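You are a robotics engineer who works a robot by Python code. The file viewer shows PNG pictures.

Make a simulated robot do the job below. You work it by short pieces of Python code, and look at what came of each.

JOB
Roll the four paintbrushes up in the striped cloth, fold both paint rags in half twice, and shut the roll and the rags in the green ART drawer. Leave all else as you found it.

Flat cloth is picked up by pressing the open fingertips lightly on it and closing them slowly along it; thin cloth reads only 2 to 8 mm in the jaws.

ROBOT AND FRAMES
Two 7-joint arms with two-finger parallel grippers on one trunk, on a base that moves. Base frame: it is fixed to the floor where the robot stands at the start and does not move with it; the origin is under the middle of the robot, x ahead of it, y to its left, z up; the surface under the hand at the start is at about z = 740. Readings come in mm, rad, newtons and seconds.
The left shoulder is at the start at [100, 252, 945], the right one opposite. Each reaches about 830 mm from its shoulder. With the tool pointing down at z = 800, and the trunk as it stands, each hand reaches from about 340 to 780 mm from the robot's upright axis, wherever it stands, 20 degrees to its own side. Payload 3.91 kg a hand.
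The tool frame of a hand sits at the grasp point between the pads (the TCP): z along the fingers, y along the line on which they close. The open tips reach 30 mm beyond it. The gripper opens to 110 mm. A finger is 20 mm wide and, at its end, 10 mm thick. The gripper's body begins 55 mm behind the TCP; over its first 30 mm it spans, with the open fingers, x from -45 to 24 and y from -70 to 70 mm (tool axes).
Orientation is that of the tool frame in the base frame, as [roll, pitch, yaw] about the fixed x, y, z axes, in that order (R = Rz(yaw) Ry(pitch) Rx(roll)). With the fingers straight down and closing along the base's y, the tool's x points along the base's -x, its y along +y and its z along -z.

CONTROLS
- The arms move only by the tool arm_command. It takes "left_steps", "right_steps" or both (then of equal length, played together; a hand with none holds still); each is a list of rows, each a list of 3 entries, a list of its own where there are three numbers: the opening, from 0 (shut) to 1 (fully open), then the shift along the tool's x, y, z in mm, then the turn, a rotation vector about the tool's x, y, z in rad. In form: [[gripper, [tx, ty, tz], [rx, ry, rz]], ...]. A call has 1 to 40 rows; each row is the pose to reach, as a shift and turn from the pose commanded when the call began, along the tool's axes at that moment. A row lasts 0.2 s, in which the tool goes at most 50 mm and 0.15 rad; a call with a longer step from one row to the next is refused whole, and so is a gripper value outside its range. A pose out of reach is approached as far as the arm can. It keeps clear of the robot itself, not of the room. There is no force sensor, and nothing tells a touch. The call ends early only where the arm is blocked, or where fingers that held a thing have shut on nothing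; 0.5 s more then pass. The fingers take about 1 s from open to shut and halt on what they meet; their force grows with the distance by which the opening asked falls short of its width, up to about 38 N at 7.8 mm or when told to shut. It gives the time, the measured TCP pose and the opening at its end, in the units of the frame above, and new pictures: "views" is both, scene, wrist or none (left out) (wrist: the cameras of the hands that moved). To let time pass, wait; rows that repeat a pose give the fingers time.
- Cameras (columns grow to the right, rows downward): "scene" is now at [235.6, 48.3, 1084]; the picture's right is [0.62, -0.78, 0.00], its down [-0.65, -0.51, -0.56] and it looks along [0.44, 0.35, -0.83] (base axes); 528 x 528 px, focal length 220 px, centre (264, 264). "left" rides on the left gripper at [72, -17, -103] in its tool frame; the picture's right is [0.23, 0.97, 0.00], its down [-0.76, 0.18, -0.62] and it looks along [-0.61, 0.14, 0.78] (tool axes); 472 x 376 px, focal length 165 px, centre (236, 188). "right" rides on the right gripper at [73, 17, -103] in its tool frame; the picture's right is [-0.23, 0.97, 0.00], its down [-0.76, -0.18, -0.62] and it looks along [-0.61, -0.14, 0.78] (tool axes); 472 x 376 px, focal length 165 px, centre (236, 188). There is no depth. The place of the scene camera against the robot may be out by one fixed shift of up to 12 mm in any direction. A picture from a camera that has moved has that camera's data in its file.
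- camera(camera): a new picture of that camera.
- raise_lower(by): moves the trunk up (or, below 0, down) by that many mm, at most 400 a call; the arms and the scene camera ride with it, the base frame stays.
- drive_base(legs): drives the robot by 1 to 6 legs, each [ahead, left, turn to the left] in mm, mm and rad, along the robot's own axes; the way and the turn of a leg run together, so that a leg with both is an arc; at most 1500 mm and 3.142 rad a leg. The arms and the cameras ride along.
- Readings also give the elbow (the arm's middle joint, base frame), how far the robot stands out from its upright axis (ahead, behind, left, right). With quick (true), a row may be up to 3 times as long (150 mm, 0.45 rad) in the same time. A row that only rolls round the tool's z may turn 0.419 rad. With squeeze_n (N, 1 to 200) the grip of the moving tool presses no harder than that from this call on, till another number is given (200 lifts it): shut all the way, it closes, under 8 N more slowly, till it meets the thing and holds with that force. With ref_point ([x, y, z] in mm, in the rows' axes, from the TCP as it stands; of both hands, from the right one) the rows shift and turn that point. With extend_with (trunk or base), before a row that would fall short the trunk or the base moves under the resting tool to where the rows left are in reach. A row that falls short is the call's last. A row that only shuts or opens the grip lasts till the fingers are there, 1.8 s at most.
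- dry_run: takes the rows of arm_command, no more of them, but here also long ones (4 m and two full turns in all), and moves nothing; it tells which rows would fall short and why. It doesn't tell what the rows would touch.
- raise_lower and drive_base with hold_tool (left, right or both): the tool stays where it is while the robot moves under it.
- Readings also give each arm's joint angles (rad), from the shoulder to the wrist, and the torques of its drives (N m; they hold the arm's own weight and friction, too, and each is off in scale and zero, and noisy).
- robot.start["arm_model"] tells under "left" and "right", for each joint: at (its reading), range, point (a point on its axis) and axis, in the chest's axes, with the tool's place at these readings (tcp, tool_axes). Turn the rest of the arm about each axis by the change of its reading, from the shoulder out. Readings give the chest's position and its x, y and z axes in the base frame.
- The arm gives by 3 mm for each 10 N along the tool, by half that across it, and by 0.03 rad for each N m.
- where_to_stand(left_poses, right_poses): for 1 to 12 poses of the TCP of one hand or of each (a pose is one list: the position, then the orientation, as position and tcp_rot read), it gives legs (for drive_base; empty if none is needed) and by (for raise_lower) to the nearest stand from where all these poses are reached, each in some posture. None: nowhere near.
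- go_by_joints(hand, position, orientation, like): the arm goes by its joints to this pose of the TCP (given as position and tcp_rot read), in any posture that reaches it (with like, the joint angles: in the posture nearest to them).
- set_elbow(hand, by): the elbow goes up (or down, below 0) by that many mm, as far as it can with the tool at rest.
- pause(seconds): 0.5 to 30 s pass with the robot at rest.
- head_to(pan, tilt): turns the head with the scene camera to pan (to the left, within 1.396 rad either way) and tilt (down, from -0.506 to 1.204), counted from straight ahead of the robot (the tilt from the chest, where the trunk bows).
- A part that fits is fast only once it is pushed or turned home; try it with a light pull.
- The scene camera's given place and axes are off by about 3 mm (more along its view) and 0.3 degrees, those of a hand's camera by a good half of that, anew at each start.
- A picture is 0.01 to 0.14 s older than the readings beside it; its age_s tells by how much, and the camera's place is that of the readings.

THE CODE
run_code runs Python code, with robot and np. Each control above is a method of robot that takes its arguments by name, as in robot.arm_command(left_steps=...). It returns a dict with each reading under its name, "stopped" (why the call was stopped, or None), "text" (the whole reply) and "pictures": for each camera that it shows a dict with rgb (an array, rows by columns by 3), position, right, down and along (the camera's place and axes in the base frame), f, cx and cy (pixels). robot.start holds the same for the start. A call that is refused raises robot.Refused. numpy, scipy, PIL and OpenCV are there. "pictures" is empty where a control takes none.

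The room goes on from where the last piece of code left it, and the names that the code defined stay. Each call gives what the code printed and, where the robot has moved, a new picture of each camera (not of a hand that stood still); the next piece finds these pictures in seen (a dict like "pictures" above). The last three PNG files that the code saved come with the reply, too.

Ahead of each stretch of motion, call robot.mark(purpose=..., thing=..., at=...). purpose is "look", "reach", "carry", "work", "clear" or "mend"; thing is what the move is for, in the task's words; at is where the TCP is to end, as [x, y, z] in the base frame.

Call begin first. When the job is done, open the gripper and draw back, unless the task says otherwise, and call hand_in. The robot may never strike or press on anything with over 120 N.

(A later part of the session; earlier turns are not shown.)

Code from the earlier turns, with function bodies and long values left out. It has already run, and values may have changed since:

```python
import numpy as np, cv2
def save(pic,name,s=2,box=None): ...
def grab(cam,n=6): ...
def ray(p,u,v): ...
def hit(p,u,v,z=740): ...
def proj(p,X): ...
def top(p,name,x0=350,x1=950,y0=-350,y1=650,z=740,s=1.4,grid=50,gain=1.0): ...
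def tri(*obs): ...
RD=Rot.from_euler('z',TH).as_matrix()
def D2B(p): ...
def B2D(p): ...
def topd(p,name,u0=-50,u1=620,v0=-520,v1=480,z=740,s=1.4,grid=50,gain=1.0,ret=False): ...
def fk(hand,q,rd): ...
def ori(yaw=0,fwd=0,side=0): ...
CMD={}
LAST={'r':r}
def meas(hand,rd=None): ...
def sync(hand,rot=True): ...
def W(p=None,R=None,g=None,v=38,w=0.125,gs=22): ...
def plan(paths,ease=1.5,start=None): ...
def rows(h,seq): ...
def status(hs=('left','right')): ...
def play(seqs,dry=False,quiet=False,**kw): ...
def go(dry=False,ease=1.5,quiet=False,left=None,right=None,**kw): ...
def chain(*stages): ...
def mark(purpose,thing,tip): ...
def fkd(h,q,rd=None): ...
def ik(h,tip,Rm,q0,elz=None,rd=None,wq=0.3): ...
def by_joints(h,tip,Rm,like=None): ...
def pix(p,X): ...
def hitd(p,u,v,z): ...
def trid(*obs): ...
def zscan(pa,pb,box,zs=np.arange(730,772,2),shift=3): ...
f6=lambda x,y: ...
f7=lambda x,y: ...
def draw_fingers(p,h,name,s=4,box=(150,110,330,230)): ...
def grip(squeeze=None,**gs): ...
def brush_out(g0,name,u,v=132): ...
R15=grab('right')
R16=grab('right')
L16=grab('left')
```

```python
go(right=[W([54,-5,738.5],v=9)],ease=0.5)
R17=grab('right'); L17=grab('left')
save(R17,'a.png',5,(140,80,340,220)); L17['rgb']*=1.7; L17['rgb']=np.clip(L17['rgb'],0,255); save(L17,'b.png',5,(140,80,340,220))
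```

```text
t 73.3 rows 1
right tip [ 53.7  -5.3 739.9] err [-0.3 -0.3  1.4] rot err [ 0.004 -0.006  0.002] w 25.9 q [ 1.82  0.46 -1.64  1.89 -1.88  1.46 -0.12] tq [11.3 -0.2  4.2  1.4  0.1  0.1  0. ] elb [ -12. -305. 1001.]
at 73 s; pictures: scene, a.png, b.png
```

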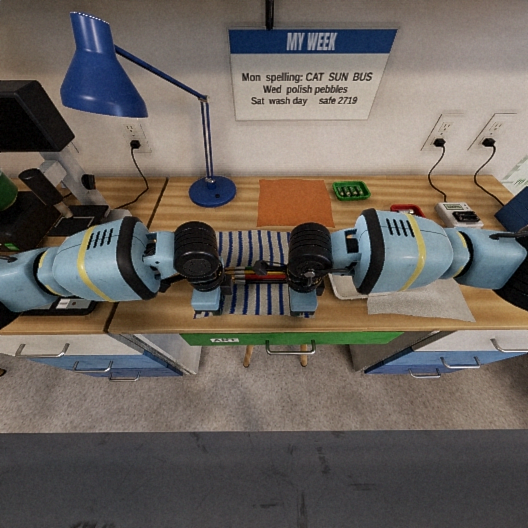

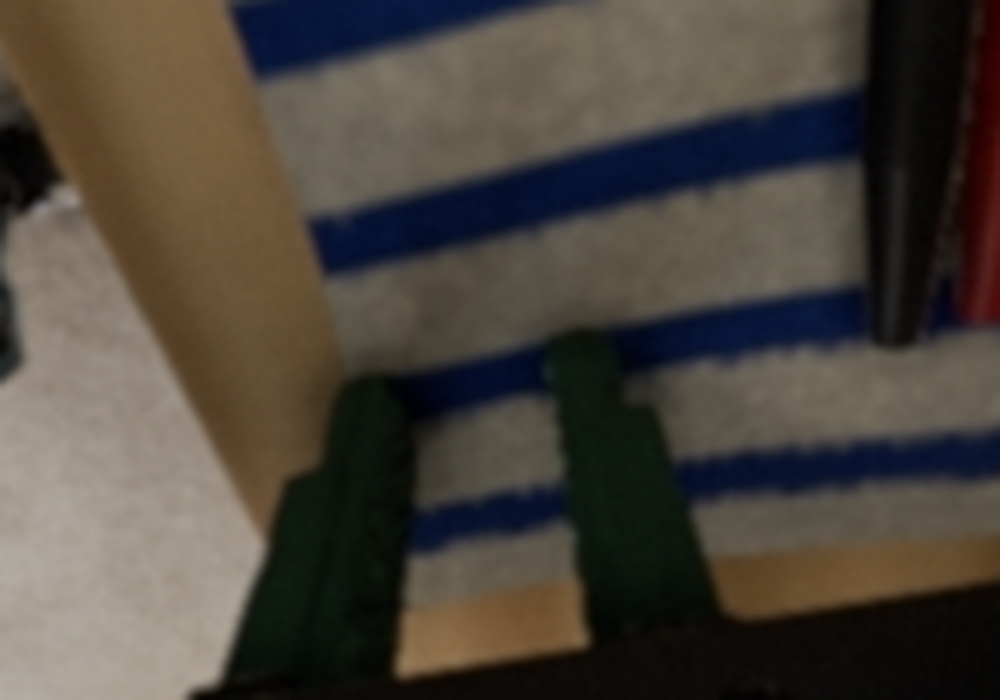

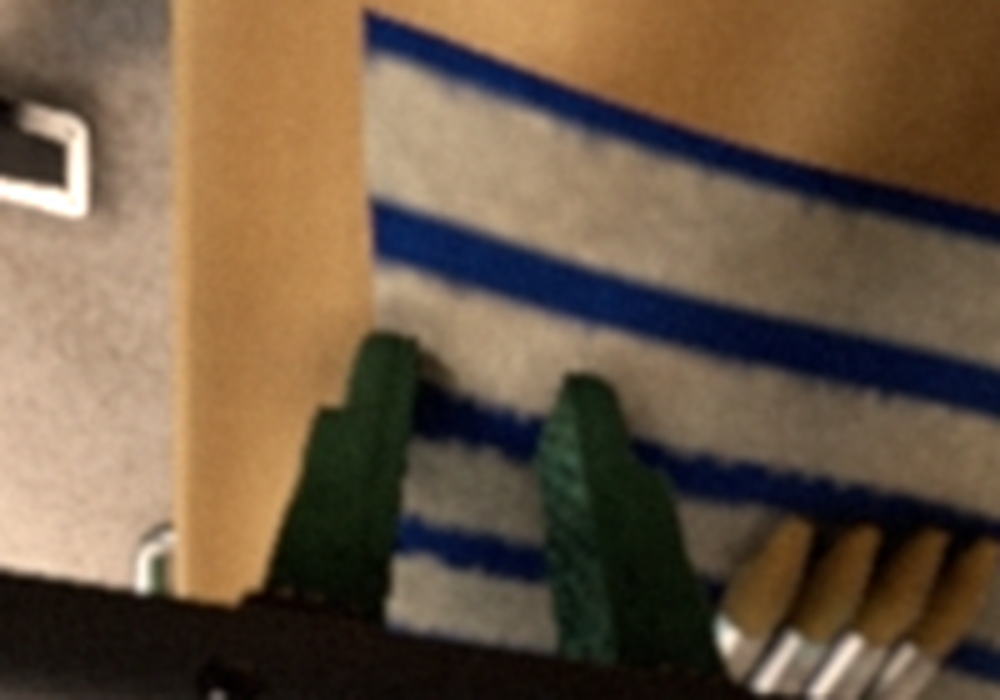

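```python
def pinch(shift,hs=('left','right'),step=5.5,squeeze=200):
    """shift: dict hand -> desk vector by which the hand moves while it closes"""
    n=max(int(np.ceil(CMD[h][2]/step)) for h in hs); seqs={}
    for h in hs:
        p,Rm,g=CMD[h]; sh=np.array(shift.get(h,[0,0,0]),float)
        seqs[h]=[(p+sh*min(1,(i+1)/n),Rm,g*max(0,1-(i+1)/n)) for i in range(n+1)]
    return play(seqs,squeeze_n=squeeze)
mark("work","striped cloth",[65,-5,739])
pinch({'left':[11,0,0],'right':[11,0,0]})
def bright(p,g=1.7):
    q=dict(p); q['rgb']=np.clip(np.asarray(p['rgb'],float)*g,0,255); return q
def look(box=(60,0,420,230),s=3,n=4,gl=1.7,gr=1.2):
    global Rp,Lp,Sp
    Rp=grab('right',n); Lp=grab('left',n); Sp=grab('scene',n)
    save(bright(Rp,gr),'r.png',s,box); save(bright(Lp,gl),'l.png',s,box)
look()
```

```text
t 74.6 rows 6
left tip [ 69.5 177.6 742.7] err [-0.5 -0.4  1.7] rot err [-0.004  0.002 -0.005] w 0.0 q [ 1.7   0.55 -1.48  1.88  1.21 -1.56 -0.26] tq [15.8 -0.2  6.8  0.9 -0.2  0.   0. ] elb [-33. 469. 977.]
right tip [ 64.5  -5.  739.6] err [-0.5 -0.   1.1] rot err [-0.002  0.002 -0.001] w 0.0 q [ 1.82  0.45 -1.64  1.84 -1.86  1.46 -0.16] tq [12.3  0.1  4.7  1.   0.   0.1 -0. ] elb [ -10. -301. 1002.]
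at 75 s; pictures: scene, right, left, r.png, l.png
```

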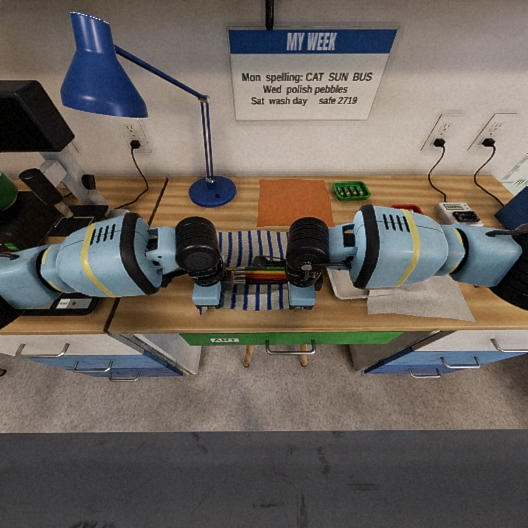

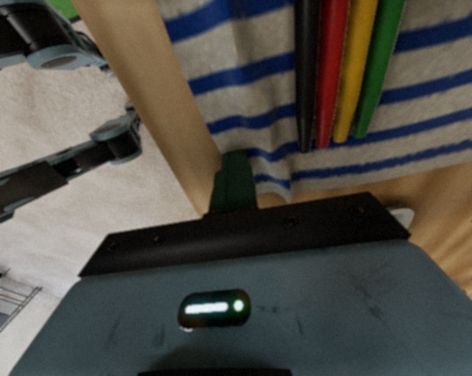

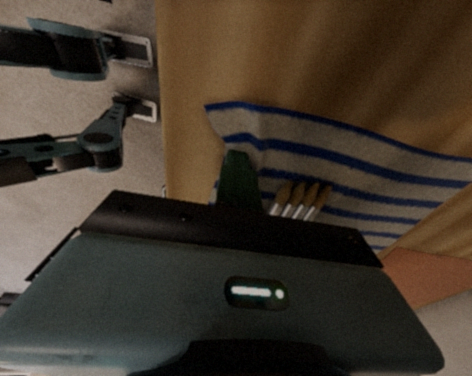

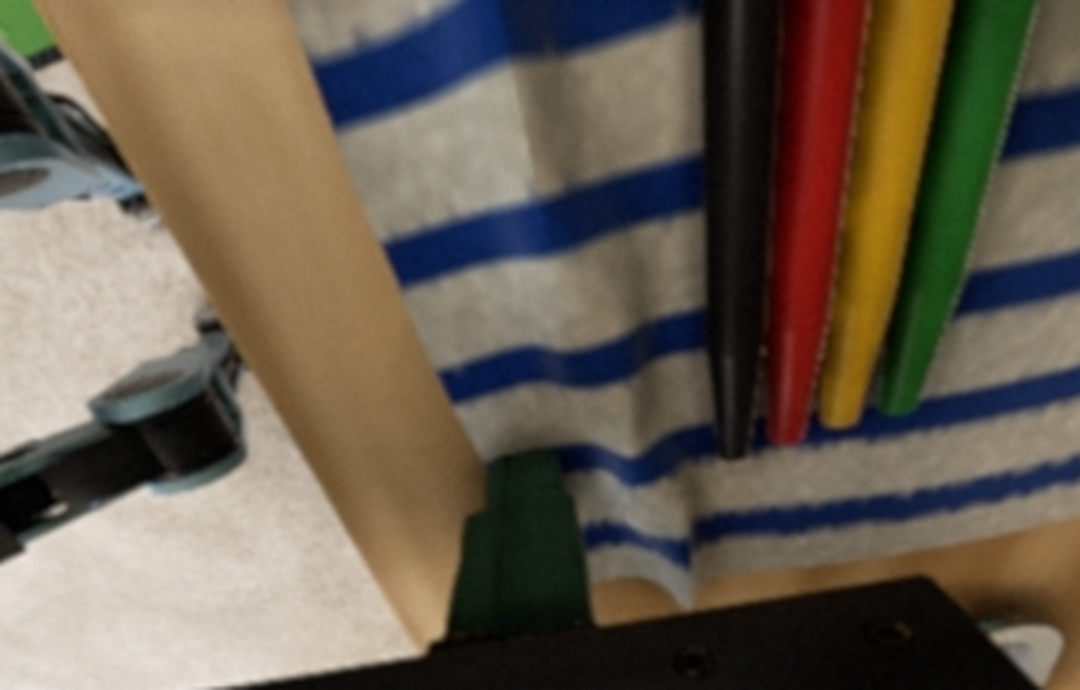

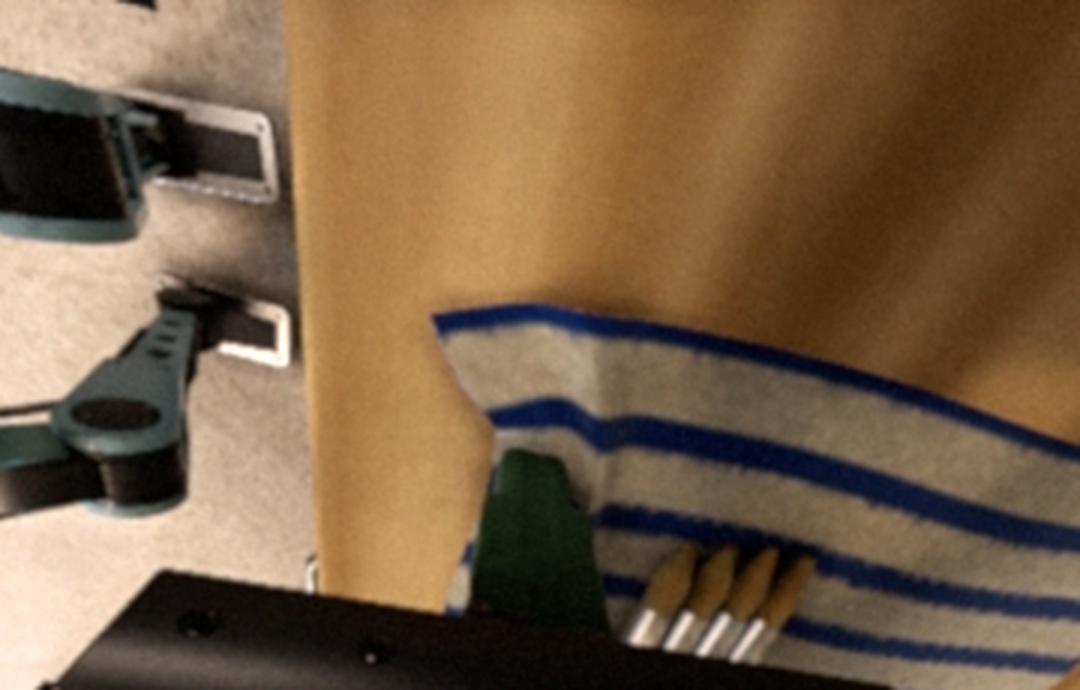

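```python
mark("mend","striped cloth",[30,-5,739])
go(left=[W([35,178,741],v=12)],right=[W([30,-5,738.5],v=12)],quiet=True)
go(left=[W([37,178,752],v=12),W([76,178,754],v=25),W([78,178,741],v=9)],right=[W([32,-5,750],v=12),W([71,-5,752],v=25),W([73,-5,738.5],v=9)])
look()
topd(Rp,'a.png',u0=-30,u1=200,v0=-70,v1=130,z=740,s=4,grid=10); topd(Lp,'b.png',u0=-30,u1=200,v0=110,v1=280,z=742,s=4,grid=10,gain=1.6); topd(Sp,'c.png',u0=-40,u1=340,v0=-120,v1=280,z=742,s=2.5,grid=20)
```

```text
t 77.6 rows 6
left tip [ 77.8 178.  742.6] err [-0.2 -0.   1.6] rot err [-0.002 -0.001 -0.003] w 0.0 q [ 1.71  0.54 -1.48  1.85  1.22 -1.55 -0.27] tq [15.8 -0.   7.1  1.2 -0.1 -0.   0. ] elb [-31. 467. 979.]
right tip [ 73.3  -5.5 739.6] err [ 0.3 -0.5  1.1] rot err [-0.004  0.001 -0.   ] w 0.0 q [ 1.83  0.44 -1.64  1.81 -1.86  1.45 -0.18] tq [11.7  0.6  4.6  2.1  0.1 -0.2  0.2] elb [  -9. -298. 1005.]
at 78 s; pictures: scene, right, left, a.png, b.png, c.png
```

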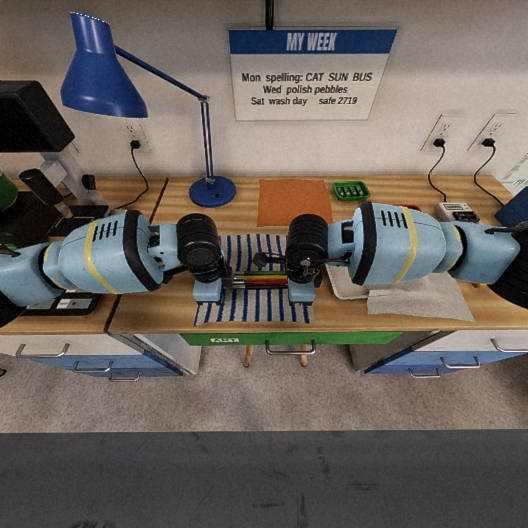

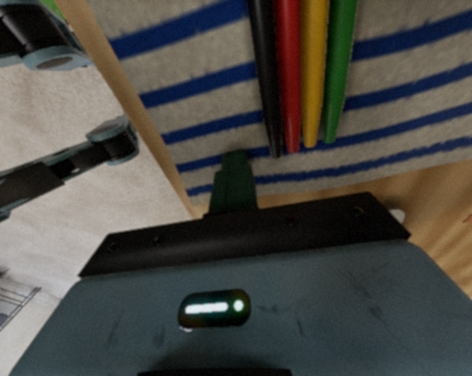

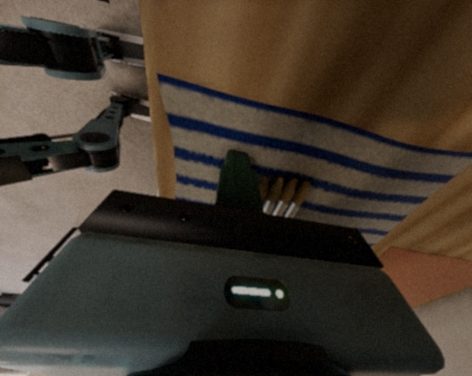

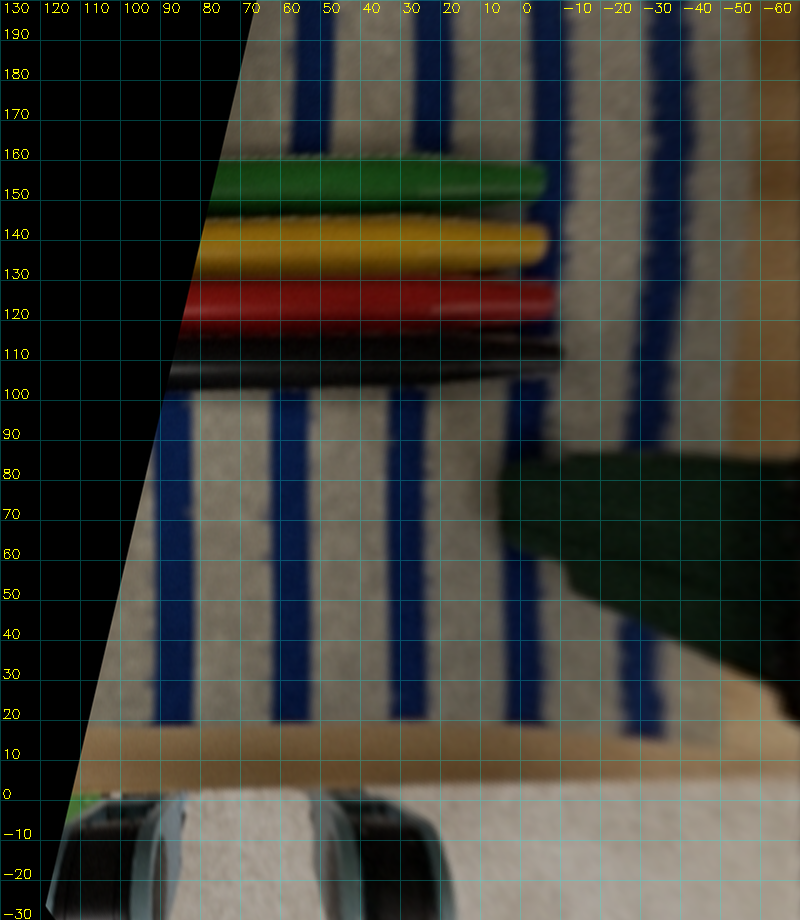

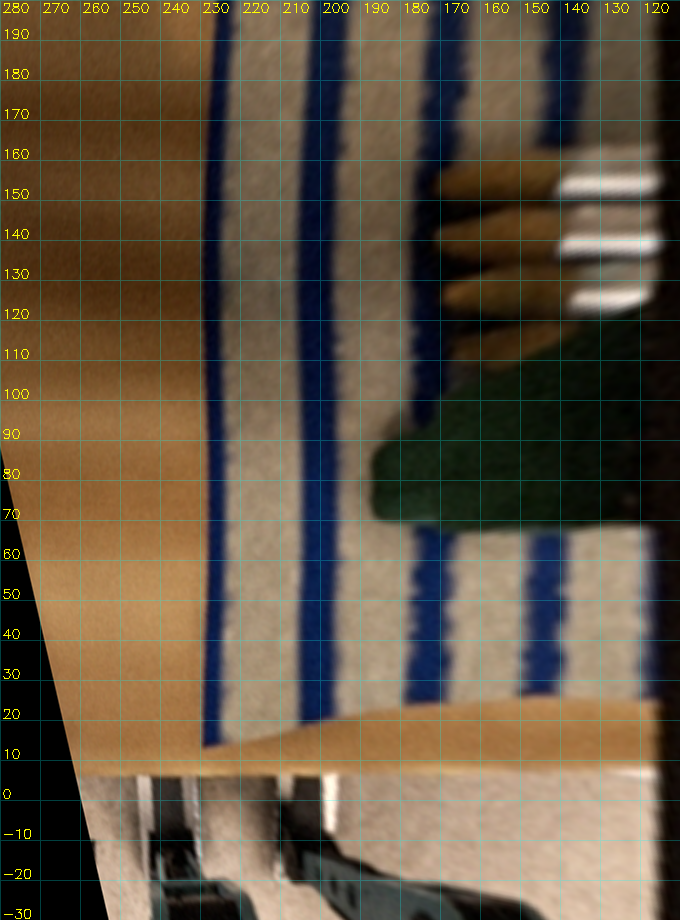

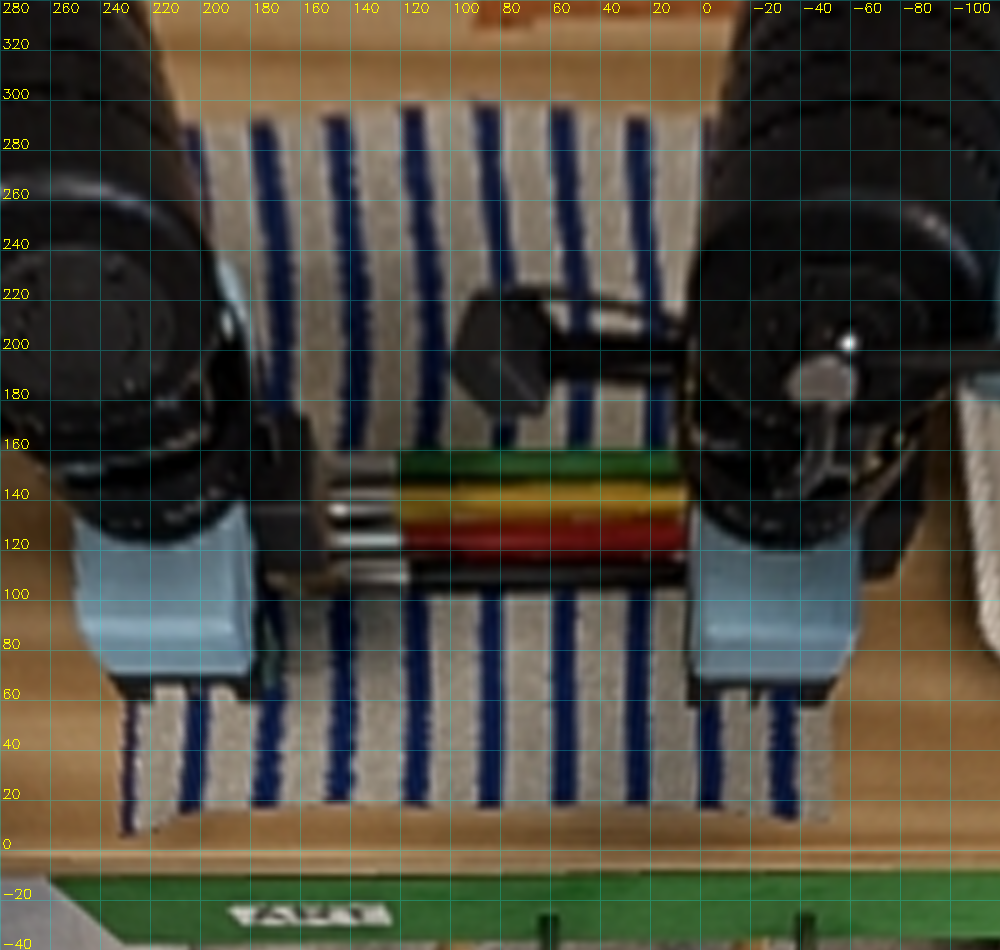

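```python
def both(f):  # f(du,v,dz) -> waypoint list ; per-hand offsets of told coordinates
    return dict(left=f(3.5,178,2.6),right=f(0,-5,0))
def zt(a): return ori(-90,a)[:,2]
for ang in (55,45):
    f=lambda du,v,dz:[W([36+du,v,738.5+dz]),W([30+du,v,765+dz],ori(-90,5)),W([-25+du,v,775+dz],ori(-90,30),50),W(np.array([-1+du,v,741+dz])-zt(ang)*35,ori(-90,ang)),W([-1+du,v,741+dz]),
        W([10+du,v,775+dz],ori(-90,35)),W([50+du,v,805+dz],ori(-90,0)),W([100+du,v,785+dz],ori(-90,-35)),W([115+du,v,770+dz],ori(-90,-45))]
    go(dry=True,**both(f))
for h,v in (('left',178),('right',-5)):
    for tip,a in (([-25,v,760],55),([-25,v,760],45),([115,v,770],-45),([115,v,770],-35)):
        q,e,pts=ik(h,np.array(tip,float),ori(-90,a),np.array(LAST['r'][h+'_joint angles']),990); print(h,a,q.round(2),round(e,1),pts[3].round(),pts[5].round())
```

```text
26 rows; left hand would fall short: row 7, 8, 9 (row 7: joint 4 at its end (1 is at the shoulder); short by 3.0 mm and 0.052 rad; another posture of the arm reaches the last pose; with extend_with the robot looks for a place from which the rows are in reach)
23 rows; left hand would fall short: row 8 (row 8: joint 4 at its end (1 is at the shoulder); short by 7.0 mm and 0.105 rad; another posture of the arm reaches the last pose; with extend_with the robot looks for a place from which the rows are in reach)
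left 55 [ 1.55  0.47 -2.08  2.47 -0.18 -2.01  0.38] 1.6 [-54. 447. 918.] [-204.  180.  886.]
left 45 [ 1.83  0.39 -2.17  2.5   0.23 -1.89  0.64] 0.0 [ -9. 423. 990.] [-181.  178.  916.]
left -45 [ 1.8   0.11 -1.5   0.72  1.81 -2.01 -0.89] 0.0 [ 10. 328. 994.] [271. 178. 926.]
left -35 [ 1.77  0.24 -1.42  1.03  1.7  -1.9  -0.74] 0.0 [  4. 372. 990.] [241. 178. 950.]
right 55 [ 1.95  0.04 -2.36  2.39 -2.82  2.01  0.98] 0.3 [  15. -176. 1019.] [-205.   -5.  886.]
right 45 [ 1.84  0.25 -2.13  2.42 -2.81  1.91  0.69] 0.0 [   2. -242.  990.] [-181.   -5.  916.]
right -45 [ 1.8  -0.01 -1.5   0.58 -1.34  2.01 -0.91] 0.0 [   8. -151.  996.] [271.  -5. 925.]
right -35 [ 1.78  0.14 -1.41  0.95 -1.45  1.9  -0.73] 0.0 [   7. -202.  990.] [241.  -5. 950.]
at 78 s; pictures: scene
```

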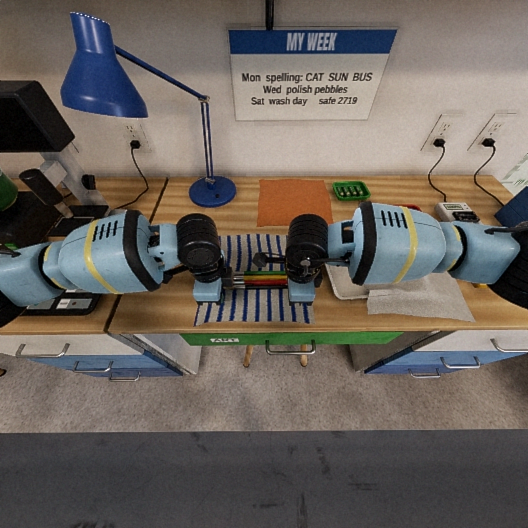

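```python
def both(f): return dict(left=f(3,178,2.6),right=f(0,-5,0))
f=lambda du,v,dz:[W([36+du,v,738.5+dz]),W([34+du,v,760+dz],ori(-90,4),10),W([12+du,v,778+dz],ori(-90,25),60),W([-1+du,v,766+dz],ori(-90,45),78),W([0+du,v,742+dz]),
        W([22+du,v,778+dz],ori(-90,25)),W([60+du,v,798+dz],ori(-90,0)),W([92+du,v,786+dz],ori(-90,-25)),W([107+du,v,763+dz],ori(-90,-40))]
res=go(dry=True,**both(f))
if 'every row' in res['text'] and 'short' not in res['text']:
    mark("work","striped cloth",[36,-5,739])
    go(left=[W([41,178,741],v=12)],right=[W([36,-5,738.5],v=12)],quiet=True)
    mark("reach","striped cloth",[0,-5,742])
    f=lambda du,v,dz:[W([34+du,v,760+dz],ori(-90,4),10,v=20),W([12+du,v,778+dz],ori(-90,25),60),W([-1+du,v,766+dz],ori(-90,45),78),W([-1+du,v,746+dz],v=12)]
    go(**both(f))
    look()
```

```text
22 rows; every row is in reach
t 81.7 rows 11
left tip [  2.1 178.6 748.6] err [0.1 0.6 0. ] rot err [-0.002  0.002  0.004] w 79.0 q [ 1.6   0.54 -1.92  2.42  0.09 -1.82  0.33] tq [11.6  0.5  5.3  3.5 -0.6 -0.3  0. ] elb [-52. 468. 938.]
right tip [ -0.9  -5.1 745.5] err [ 0.1 -0.1 -0.5] rot err [ 0.002  0.002 -0.003] w 79.0 q [ 1.89  0.26 -2.18  2.35 -2.8   1.79  0.7 ] tq [ 9.1  0.1  3.5  3.8 -0.2  0.4 -0. ] elb [   7. -245. 1007.]
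at 82 s; pictures: scene, right, left, r.png, l.png
```

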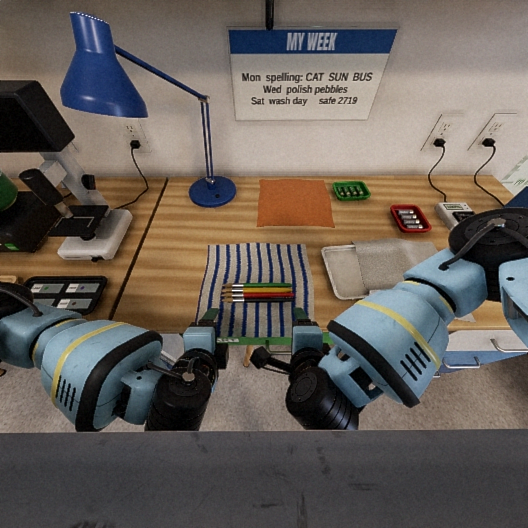

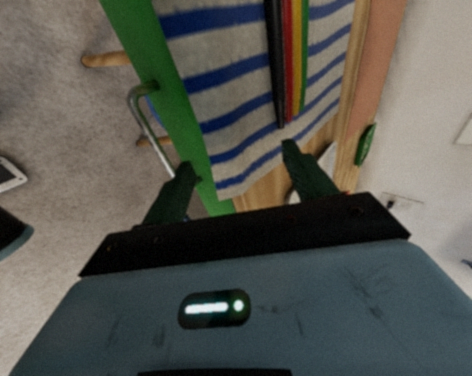

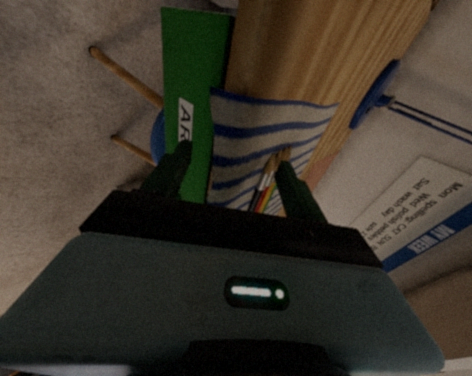

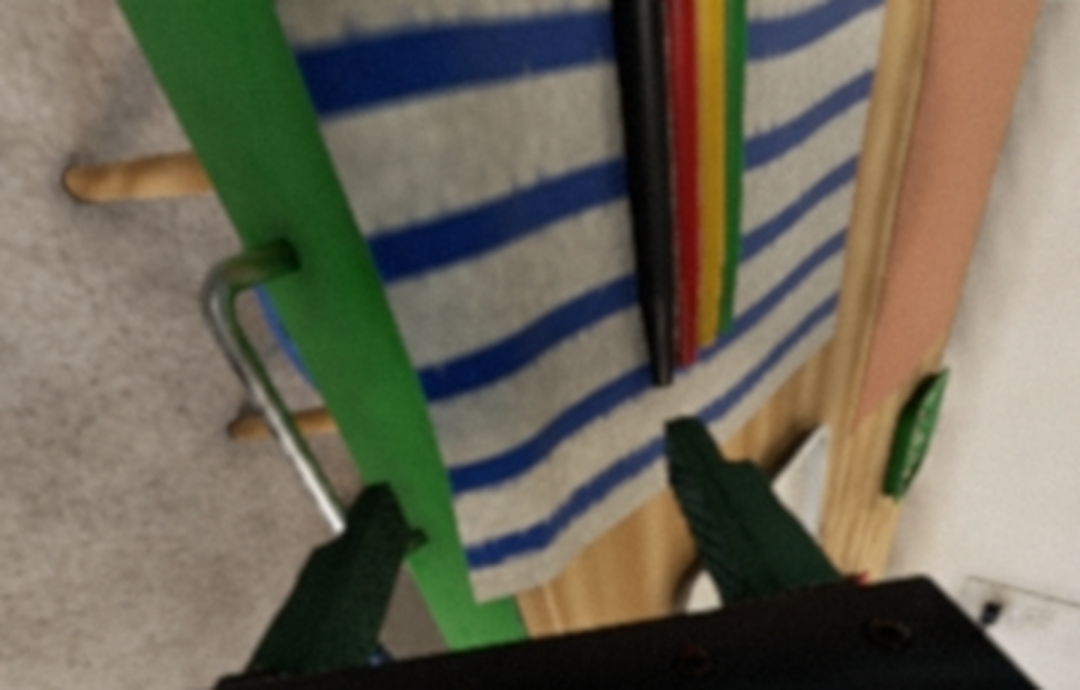

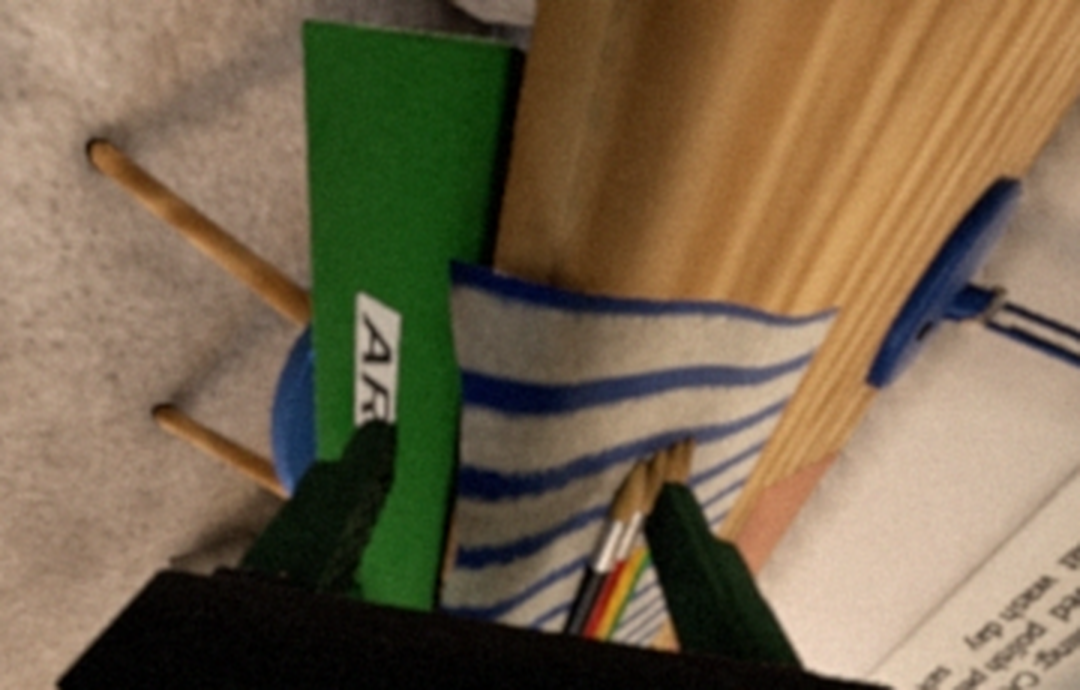

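```python
def hitv(p,x,y,v):
    o,d=ray(p,x,y); o=B2D(o); d=d@RD; return (o+d*(v-o[1])/d[1]).round(1)
print('right hem',hitv(Rp,60+452/3,480/3,-1),hitv(Rp,60+425/3,385/3,28),hitv(Rp,60+378/3,260/3,57))
print('left hem',hitv(Lp,60+462/3,485/3,174),hitv(Lp,60+462/3,390/3,203),hitv(Lp,60+452/3,262/3,232))
def trih(*obs): return trid(*obs)
save(Sp,'a.png',6,(170,230,340,370))
print(trid((Rp,60+425/3,385/3),(Sp,283,337)))
```

```text
right hem [-13.4  -1.  725.1] [-10.3  28.  724.1] [  7.7  57.  691. ]
left hem [-12.9 174.  736.2] [-17.7 203.  735.1] [-28.  232.  737.5]
(array([-10.2,  25. , 720.5]), [2.7, 2.7])
at 82 s; pictures: a.png
```

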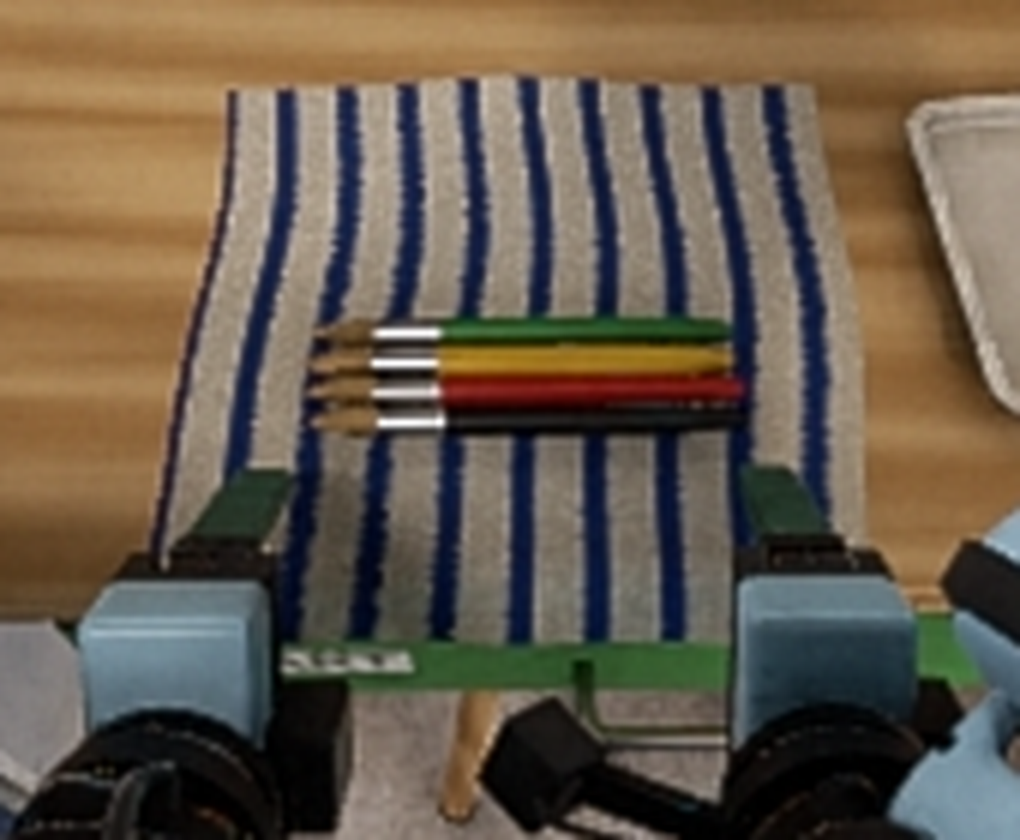

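```python
n45=np.array([np.cos(np.pi/4),0,np.sin(np.pi/4)])
def WP(u,v,z,w,**k): return W(np.array([u,v,z])+n45*w/2,g=w,**k)
f=lambda du,v,dz:[WP(-20+du,v,709+dz,74,v=12) if False else W(np.array([-20+du,v,709+dz])+n45*37,g=74,v=12),
   W(np.array([-2+du,v,709+dz])+n45*35,g=70,v=10),W(np.array([-1+du,v,726+dz])+n45*18,g=36,v=10,gs=10),W(np.array([0+du,v,741.5+dz]),g=0,v=10,gs=10)]
mark("reach","striped cloth",[0,-5,742])
seq=plan(both(f),ease=1)
for h in seq: seq[h].append(seq[h][-1])
play(seq)
look()
```

```text
t 84.7 rows 12
left tip [  2.5 178.1 744.2] err [-0.5  0.1  0.1] rot err [-0.001 -0.003 -0.   ] w 1.6 q [ 1.59  0.54 -1.94  2.41  0.08 -1.81  0.33] tq [11.3 -0.3  4.9  3.2 -0.6 -0.3 -0. ] elb [-53. 468. 936.]
right tip [ -0.2  -5.3 742.1] err [-0.2 -0.3  0.6] rot err [-0.004 -0.002 -0.002] w 1.8 q [ 1.88  0.26 -2.18  2.34 -2.81  1.79  0.7 ] tq [10.   0.2  2.4  3.2 -0.1  0.2  0.1] elb [   6. -245. 1004.]
at 85 s; pictures: scene, right, left, r.png, l.png
```

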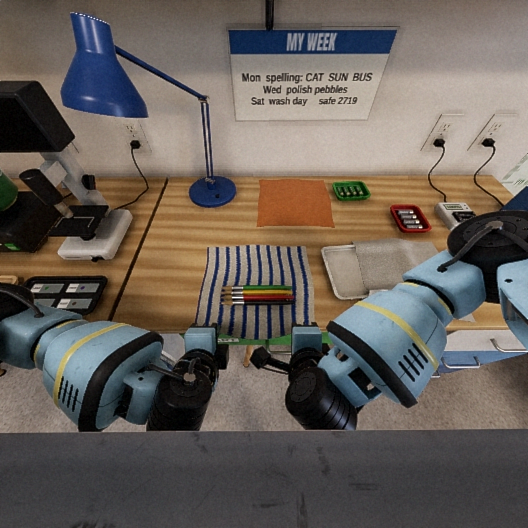

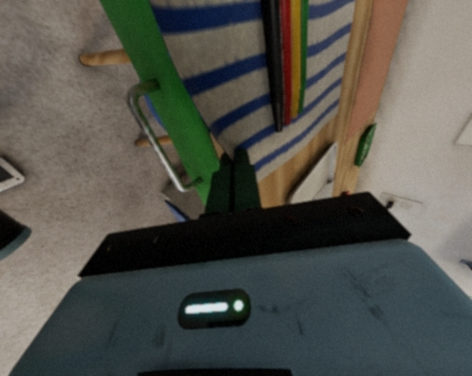

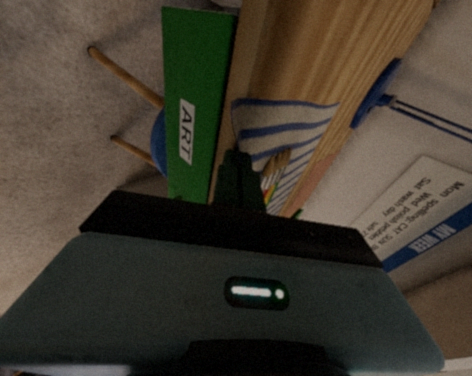

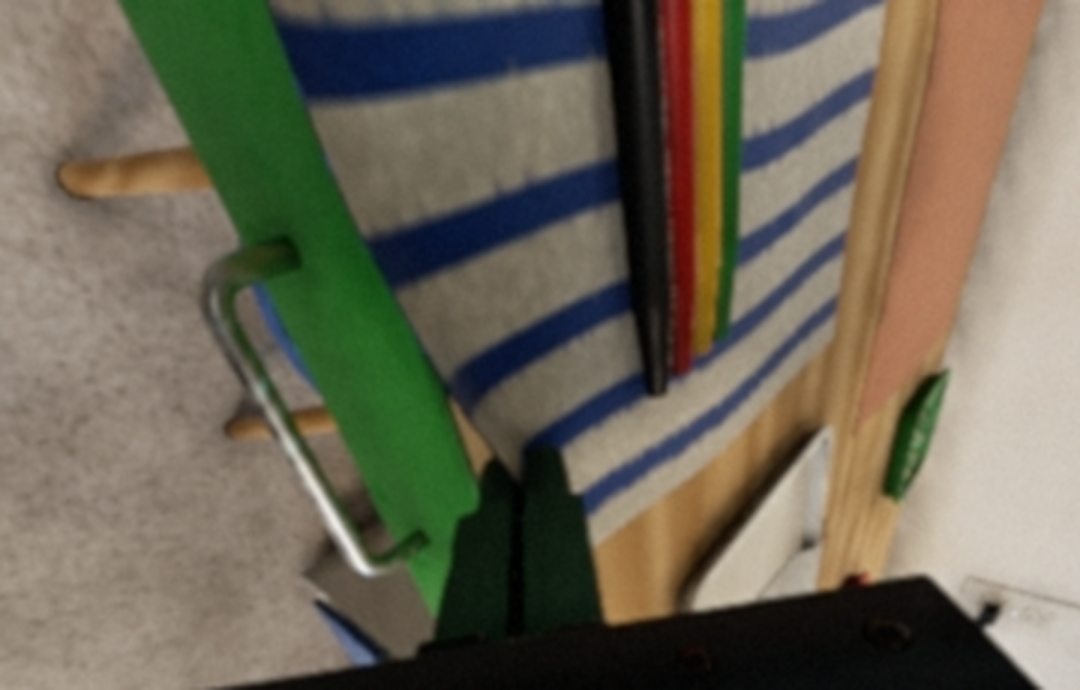

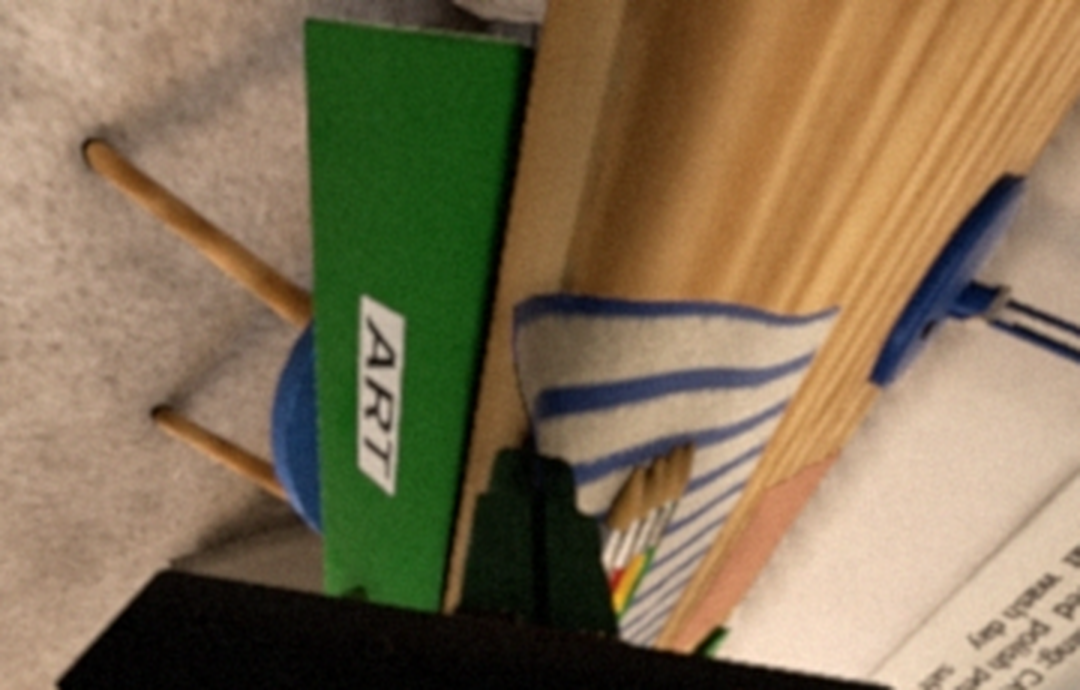

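```python
print('black',hitd(Sp,270,301.5,747),'green',hitd(Sp,270,287.5,747))
topd(Sp,'a.png',u0=-40,u1=300,v0=-120,v1=280,z=747,s=2.5,grid=20)
mark("work","striped cloth",[100,-5,763])
f=lambda du,v,dz:[W([8+du,v,762+dz],ori(-90,35),v=15),W([24+du,v,779+dz],ori(-90,20),v=15),W([55+du,v,791+dz],ori(-90,-3),v=15)]
go(**both(f))
look()
```

```text
black [ 66.5  52.9 747. ] green [105.9  52.1 747. ]
t 87.0 rows 9
left tip [ 58.2 178.1 793.6] err [0.2 0.1 0. ] rot err [-0.    -0.004 -0.003] w 1.6 q [ 1.79  0.56 -1.44  1.94  1.36 -1.64 -0.22] tq [17.3 -0.4  7.5  1.4  0.  -0.2  0.1] elb [ -24.  472. 1004.]
right tip [ 55.2  -5.2 791.6] err [ 0.2 -0.2  0.6] rot err [ 0.     0.001 -0.002] w 1.6 q [ 2.06  0.45 -1.76  1.88 -1.62  1.39 -0.13] tq [12.  -0.5  4.4  0.9  0.2  0.1 -0. ] elb [   2. -301. 1071.]
at 87 s; pictures: scene, right, left, a.png, r.png, l.png
```

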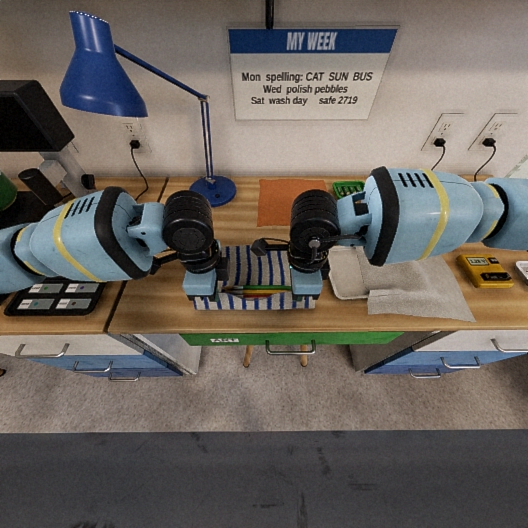

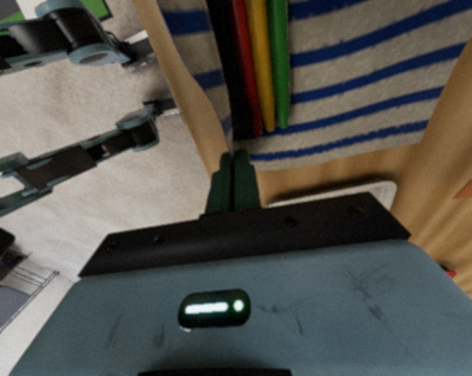

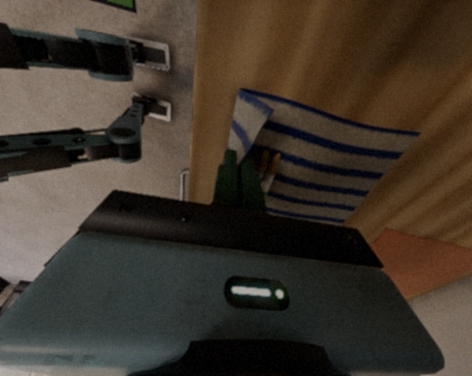

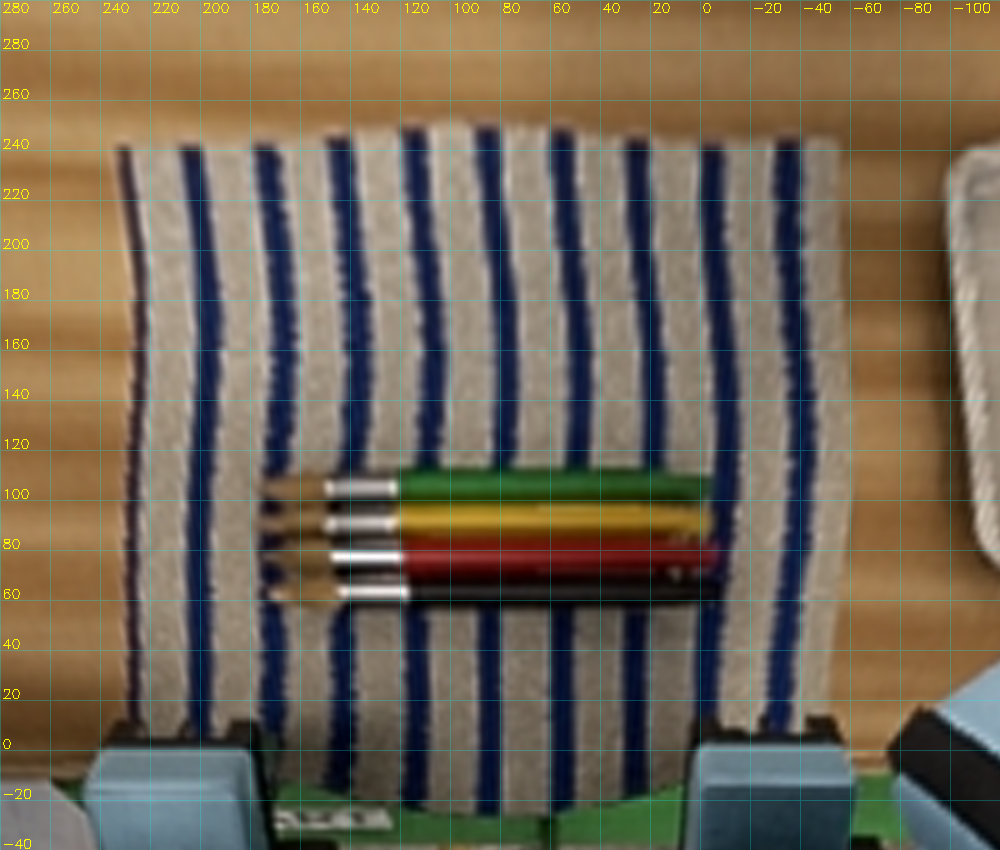

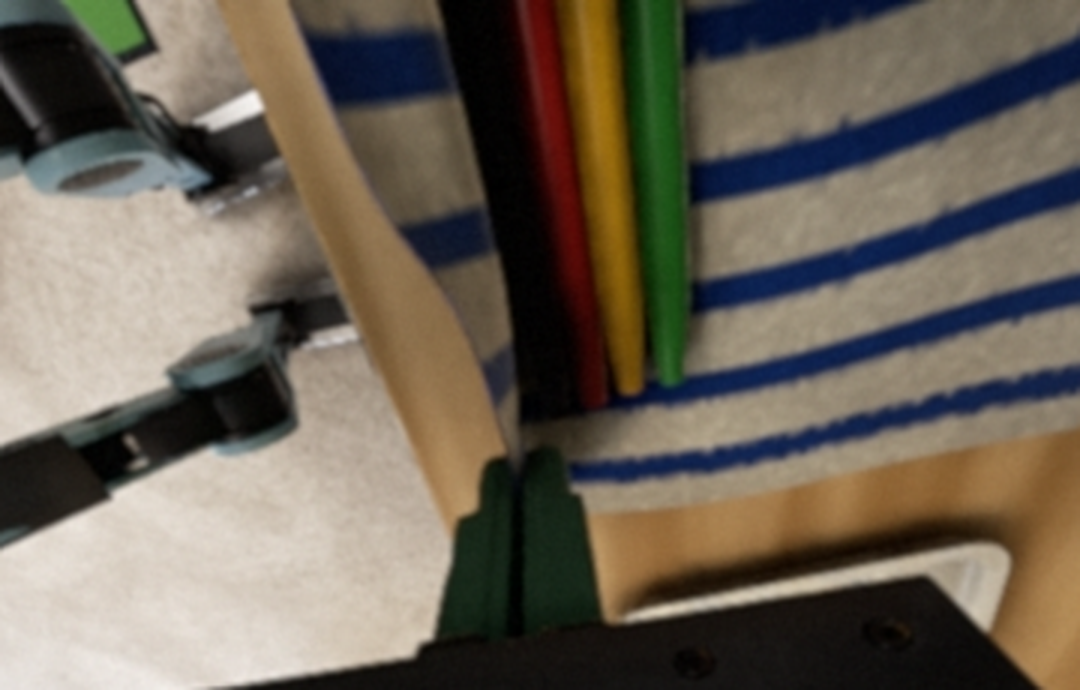

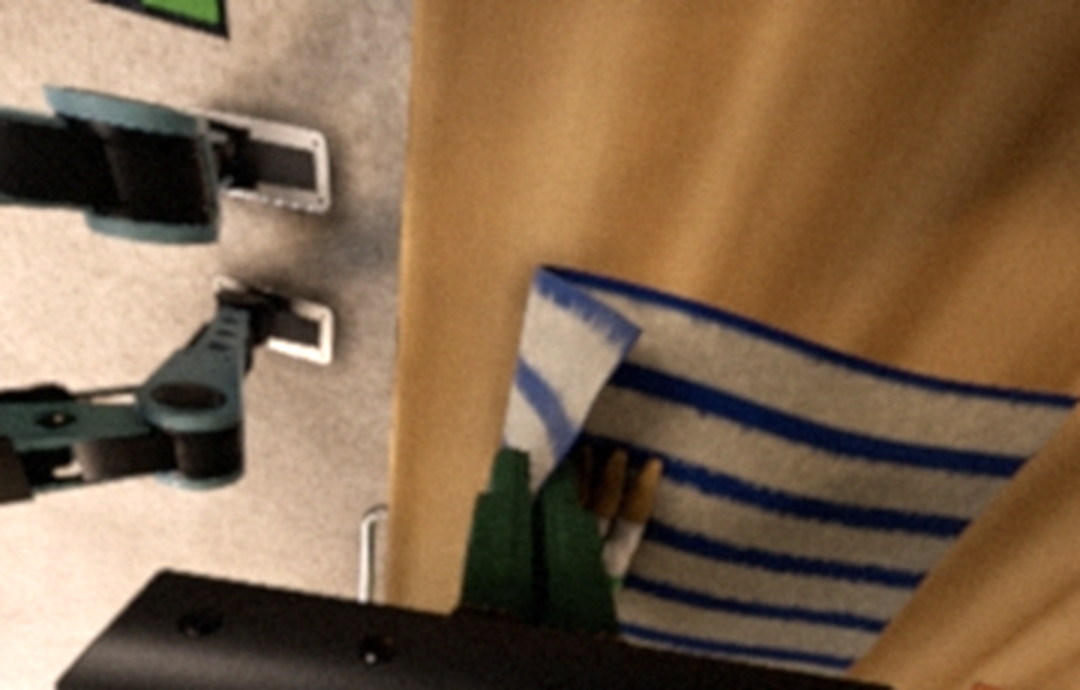

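```python
mark("work","striped cloth",[104,-5,762])
f=lambda du,v,dz:[W([85+du,v,782+dz],ori(-90,-25),v=15),W([104+du,v,762+dz],ori(-90,-40),v=12)]
go(**both(f))
look(); 
```

```text
t 89.3 rows 8
left tip [107.3 178.3 764.9] err [0.3 0.3 0.3] rot err [-0.004 -0.002 -0.   ] w 1.6 q [ 1.83  0.22 -1.57  0.95  1.87 -1.88 -0.79] tq [21.  -1.2  6.4  0.3  0.5 -0.7  0. ] elb [   9.  363. 1001.]
right tip [104.   -5.1 762.2] err [-0.  -0.1  0.2] rot err [ 0.003 -0.002 -0.001] w 1.6 q [ 1.88  0.12 -1.7   0.88 -1.16  1.81 -0.79] tq [15.5 -0.2  2.9  0.8  0.4  0.4  0.1] elb [  14. -194. 1012.]
at 89 s; pictures: scene, right, left, r.png, l.png
```

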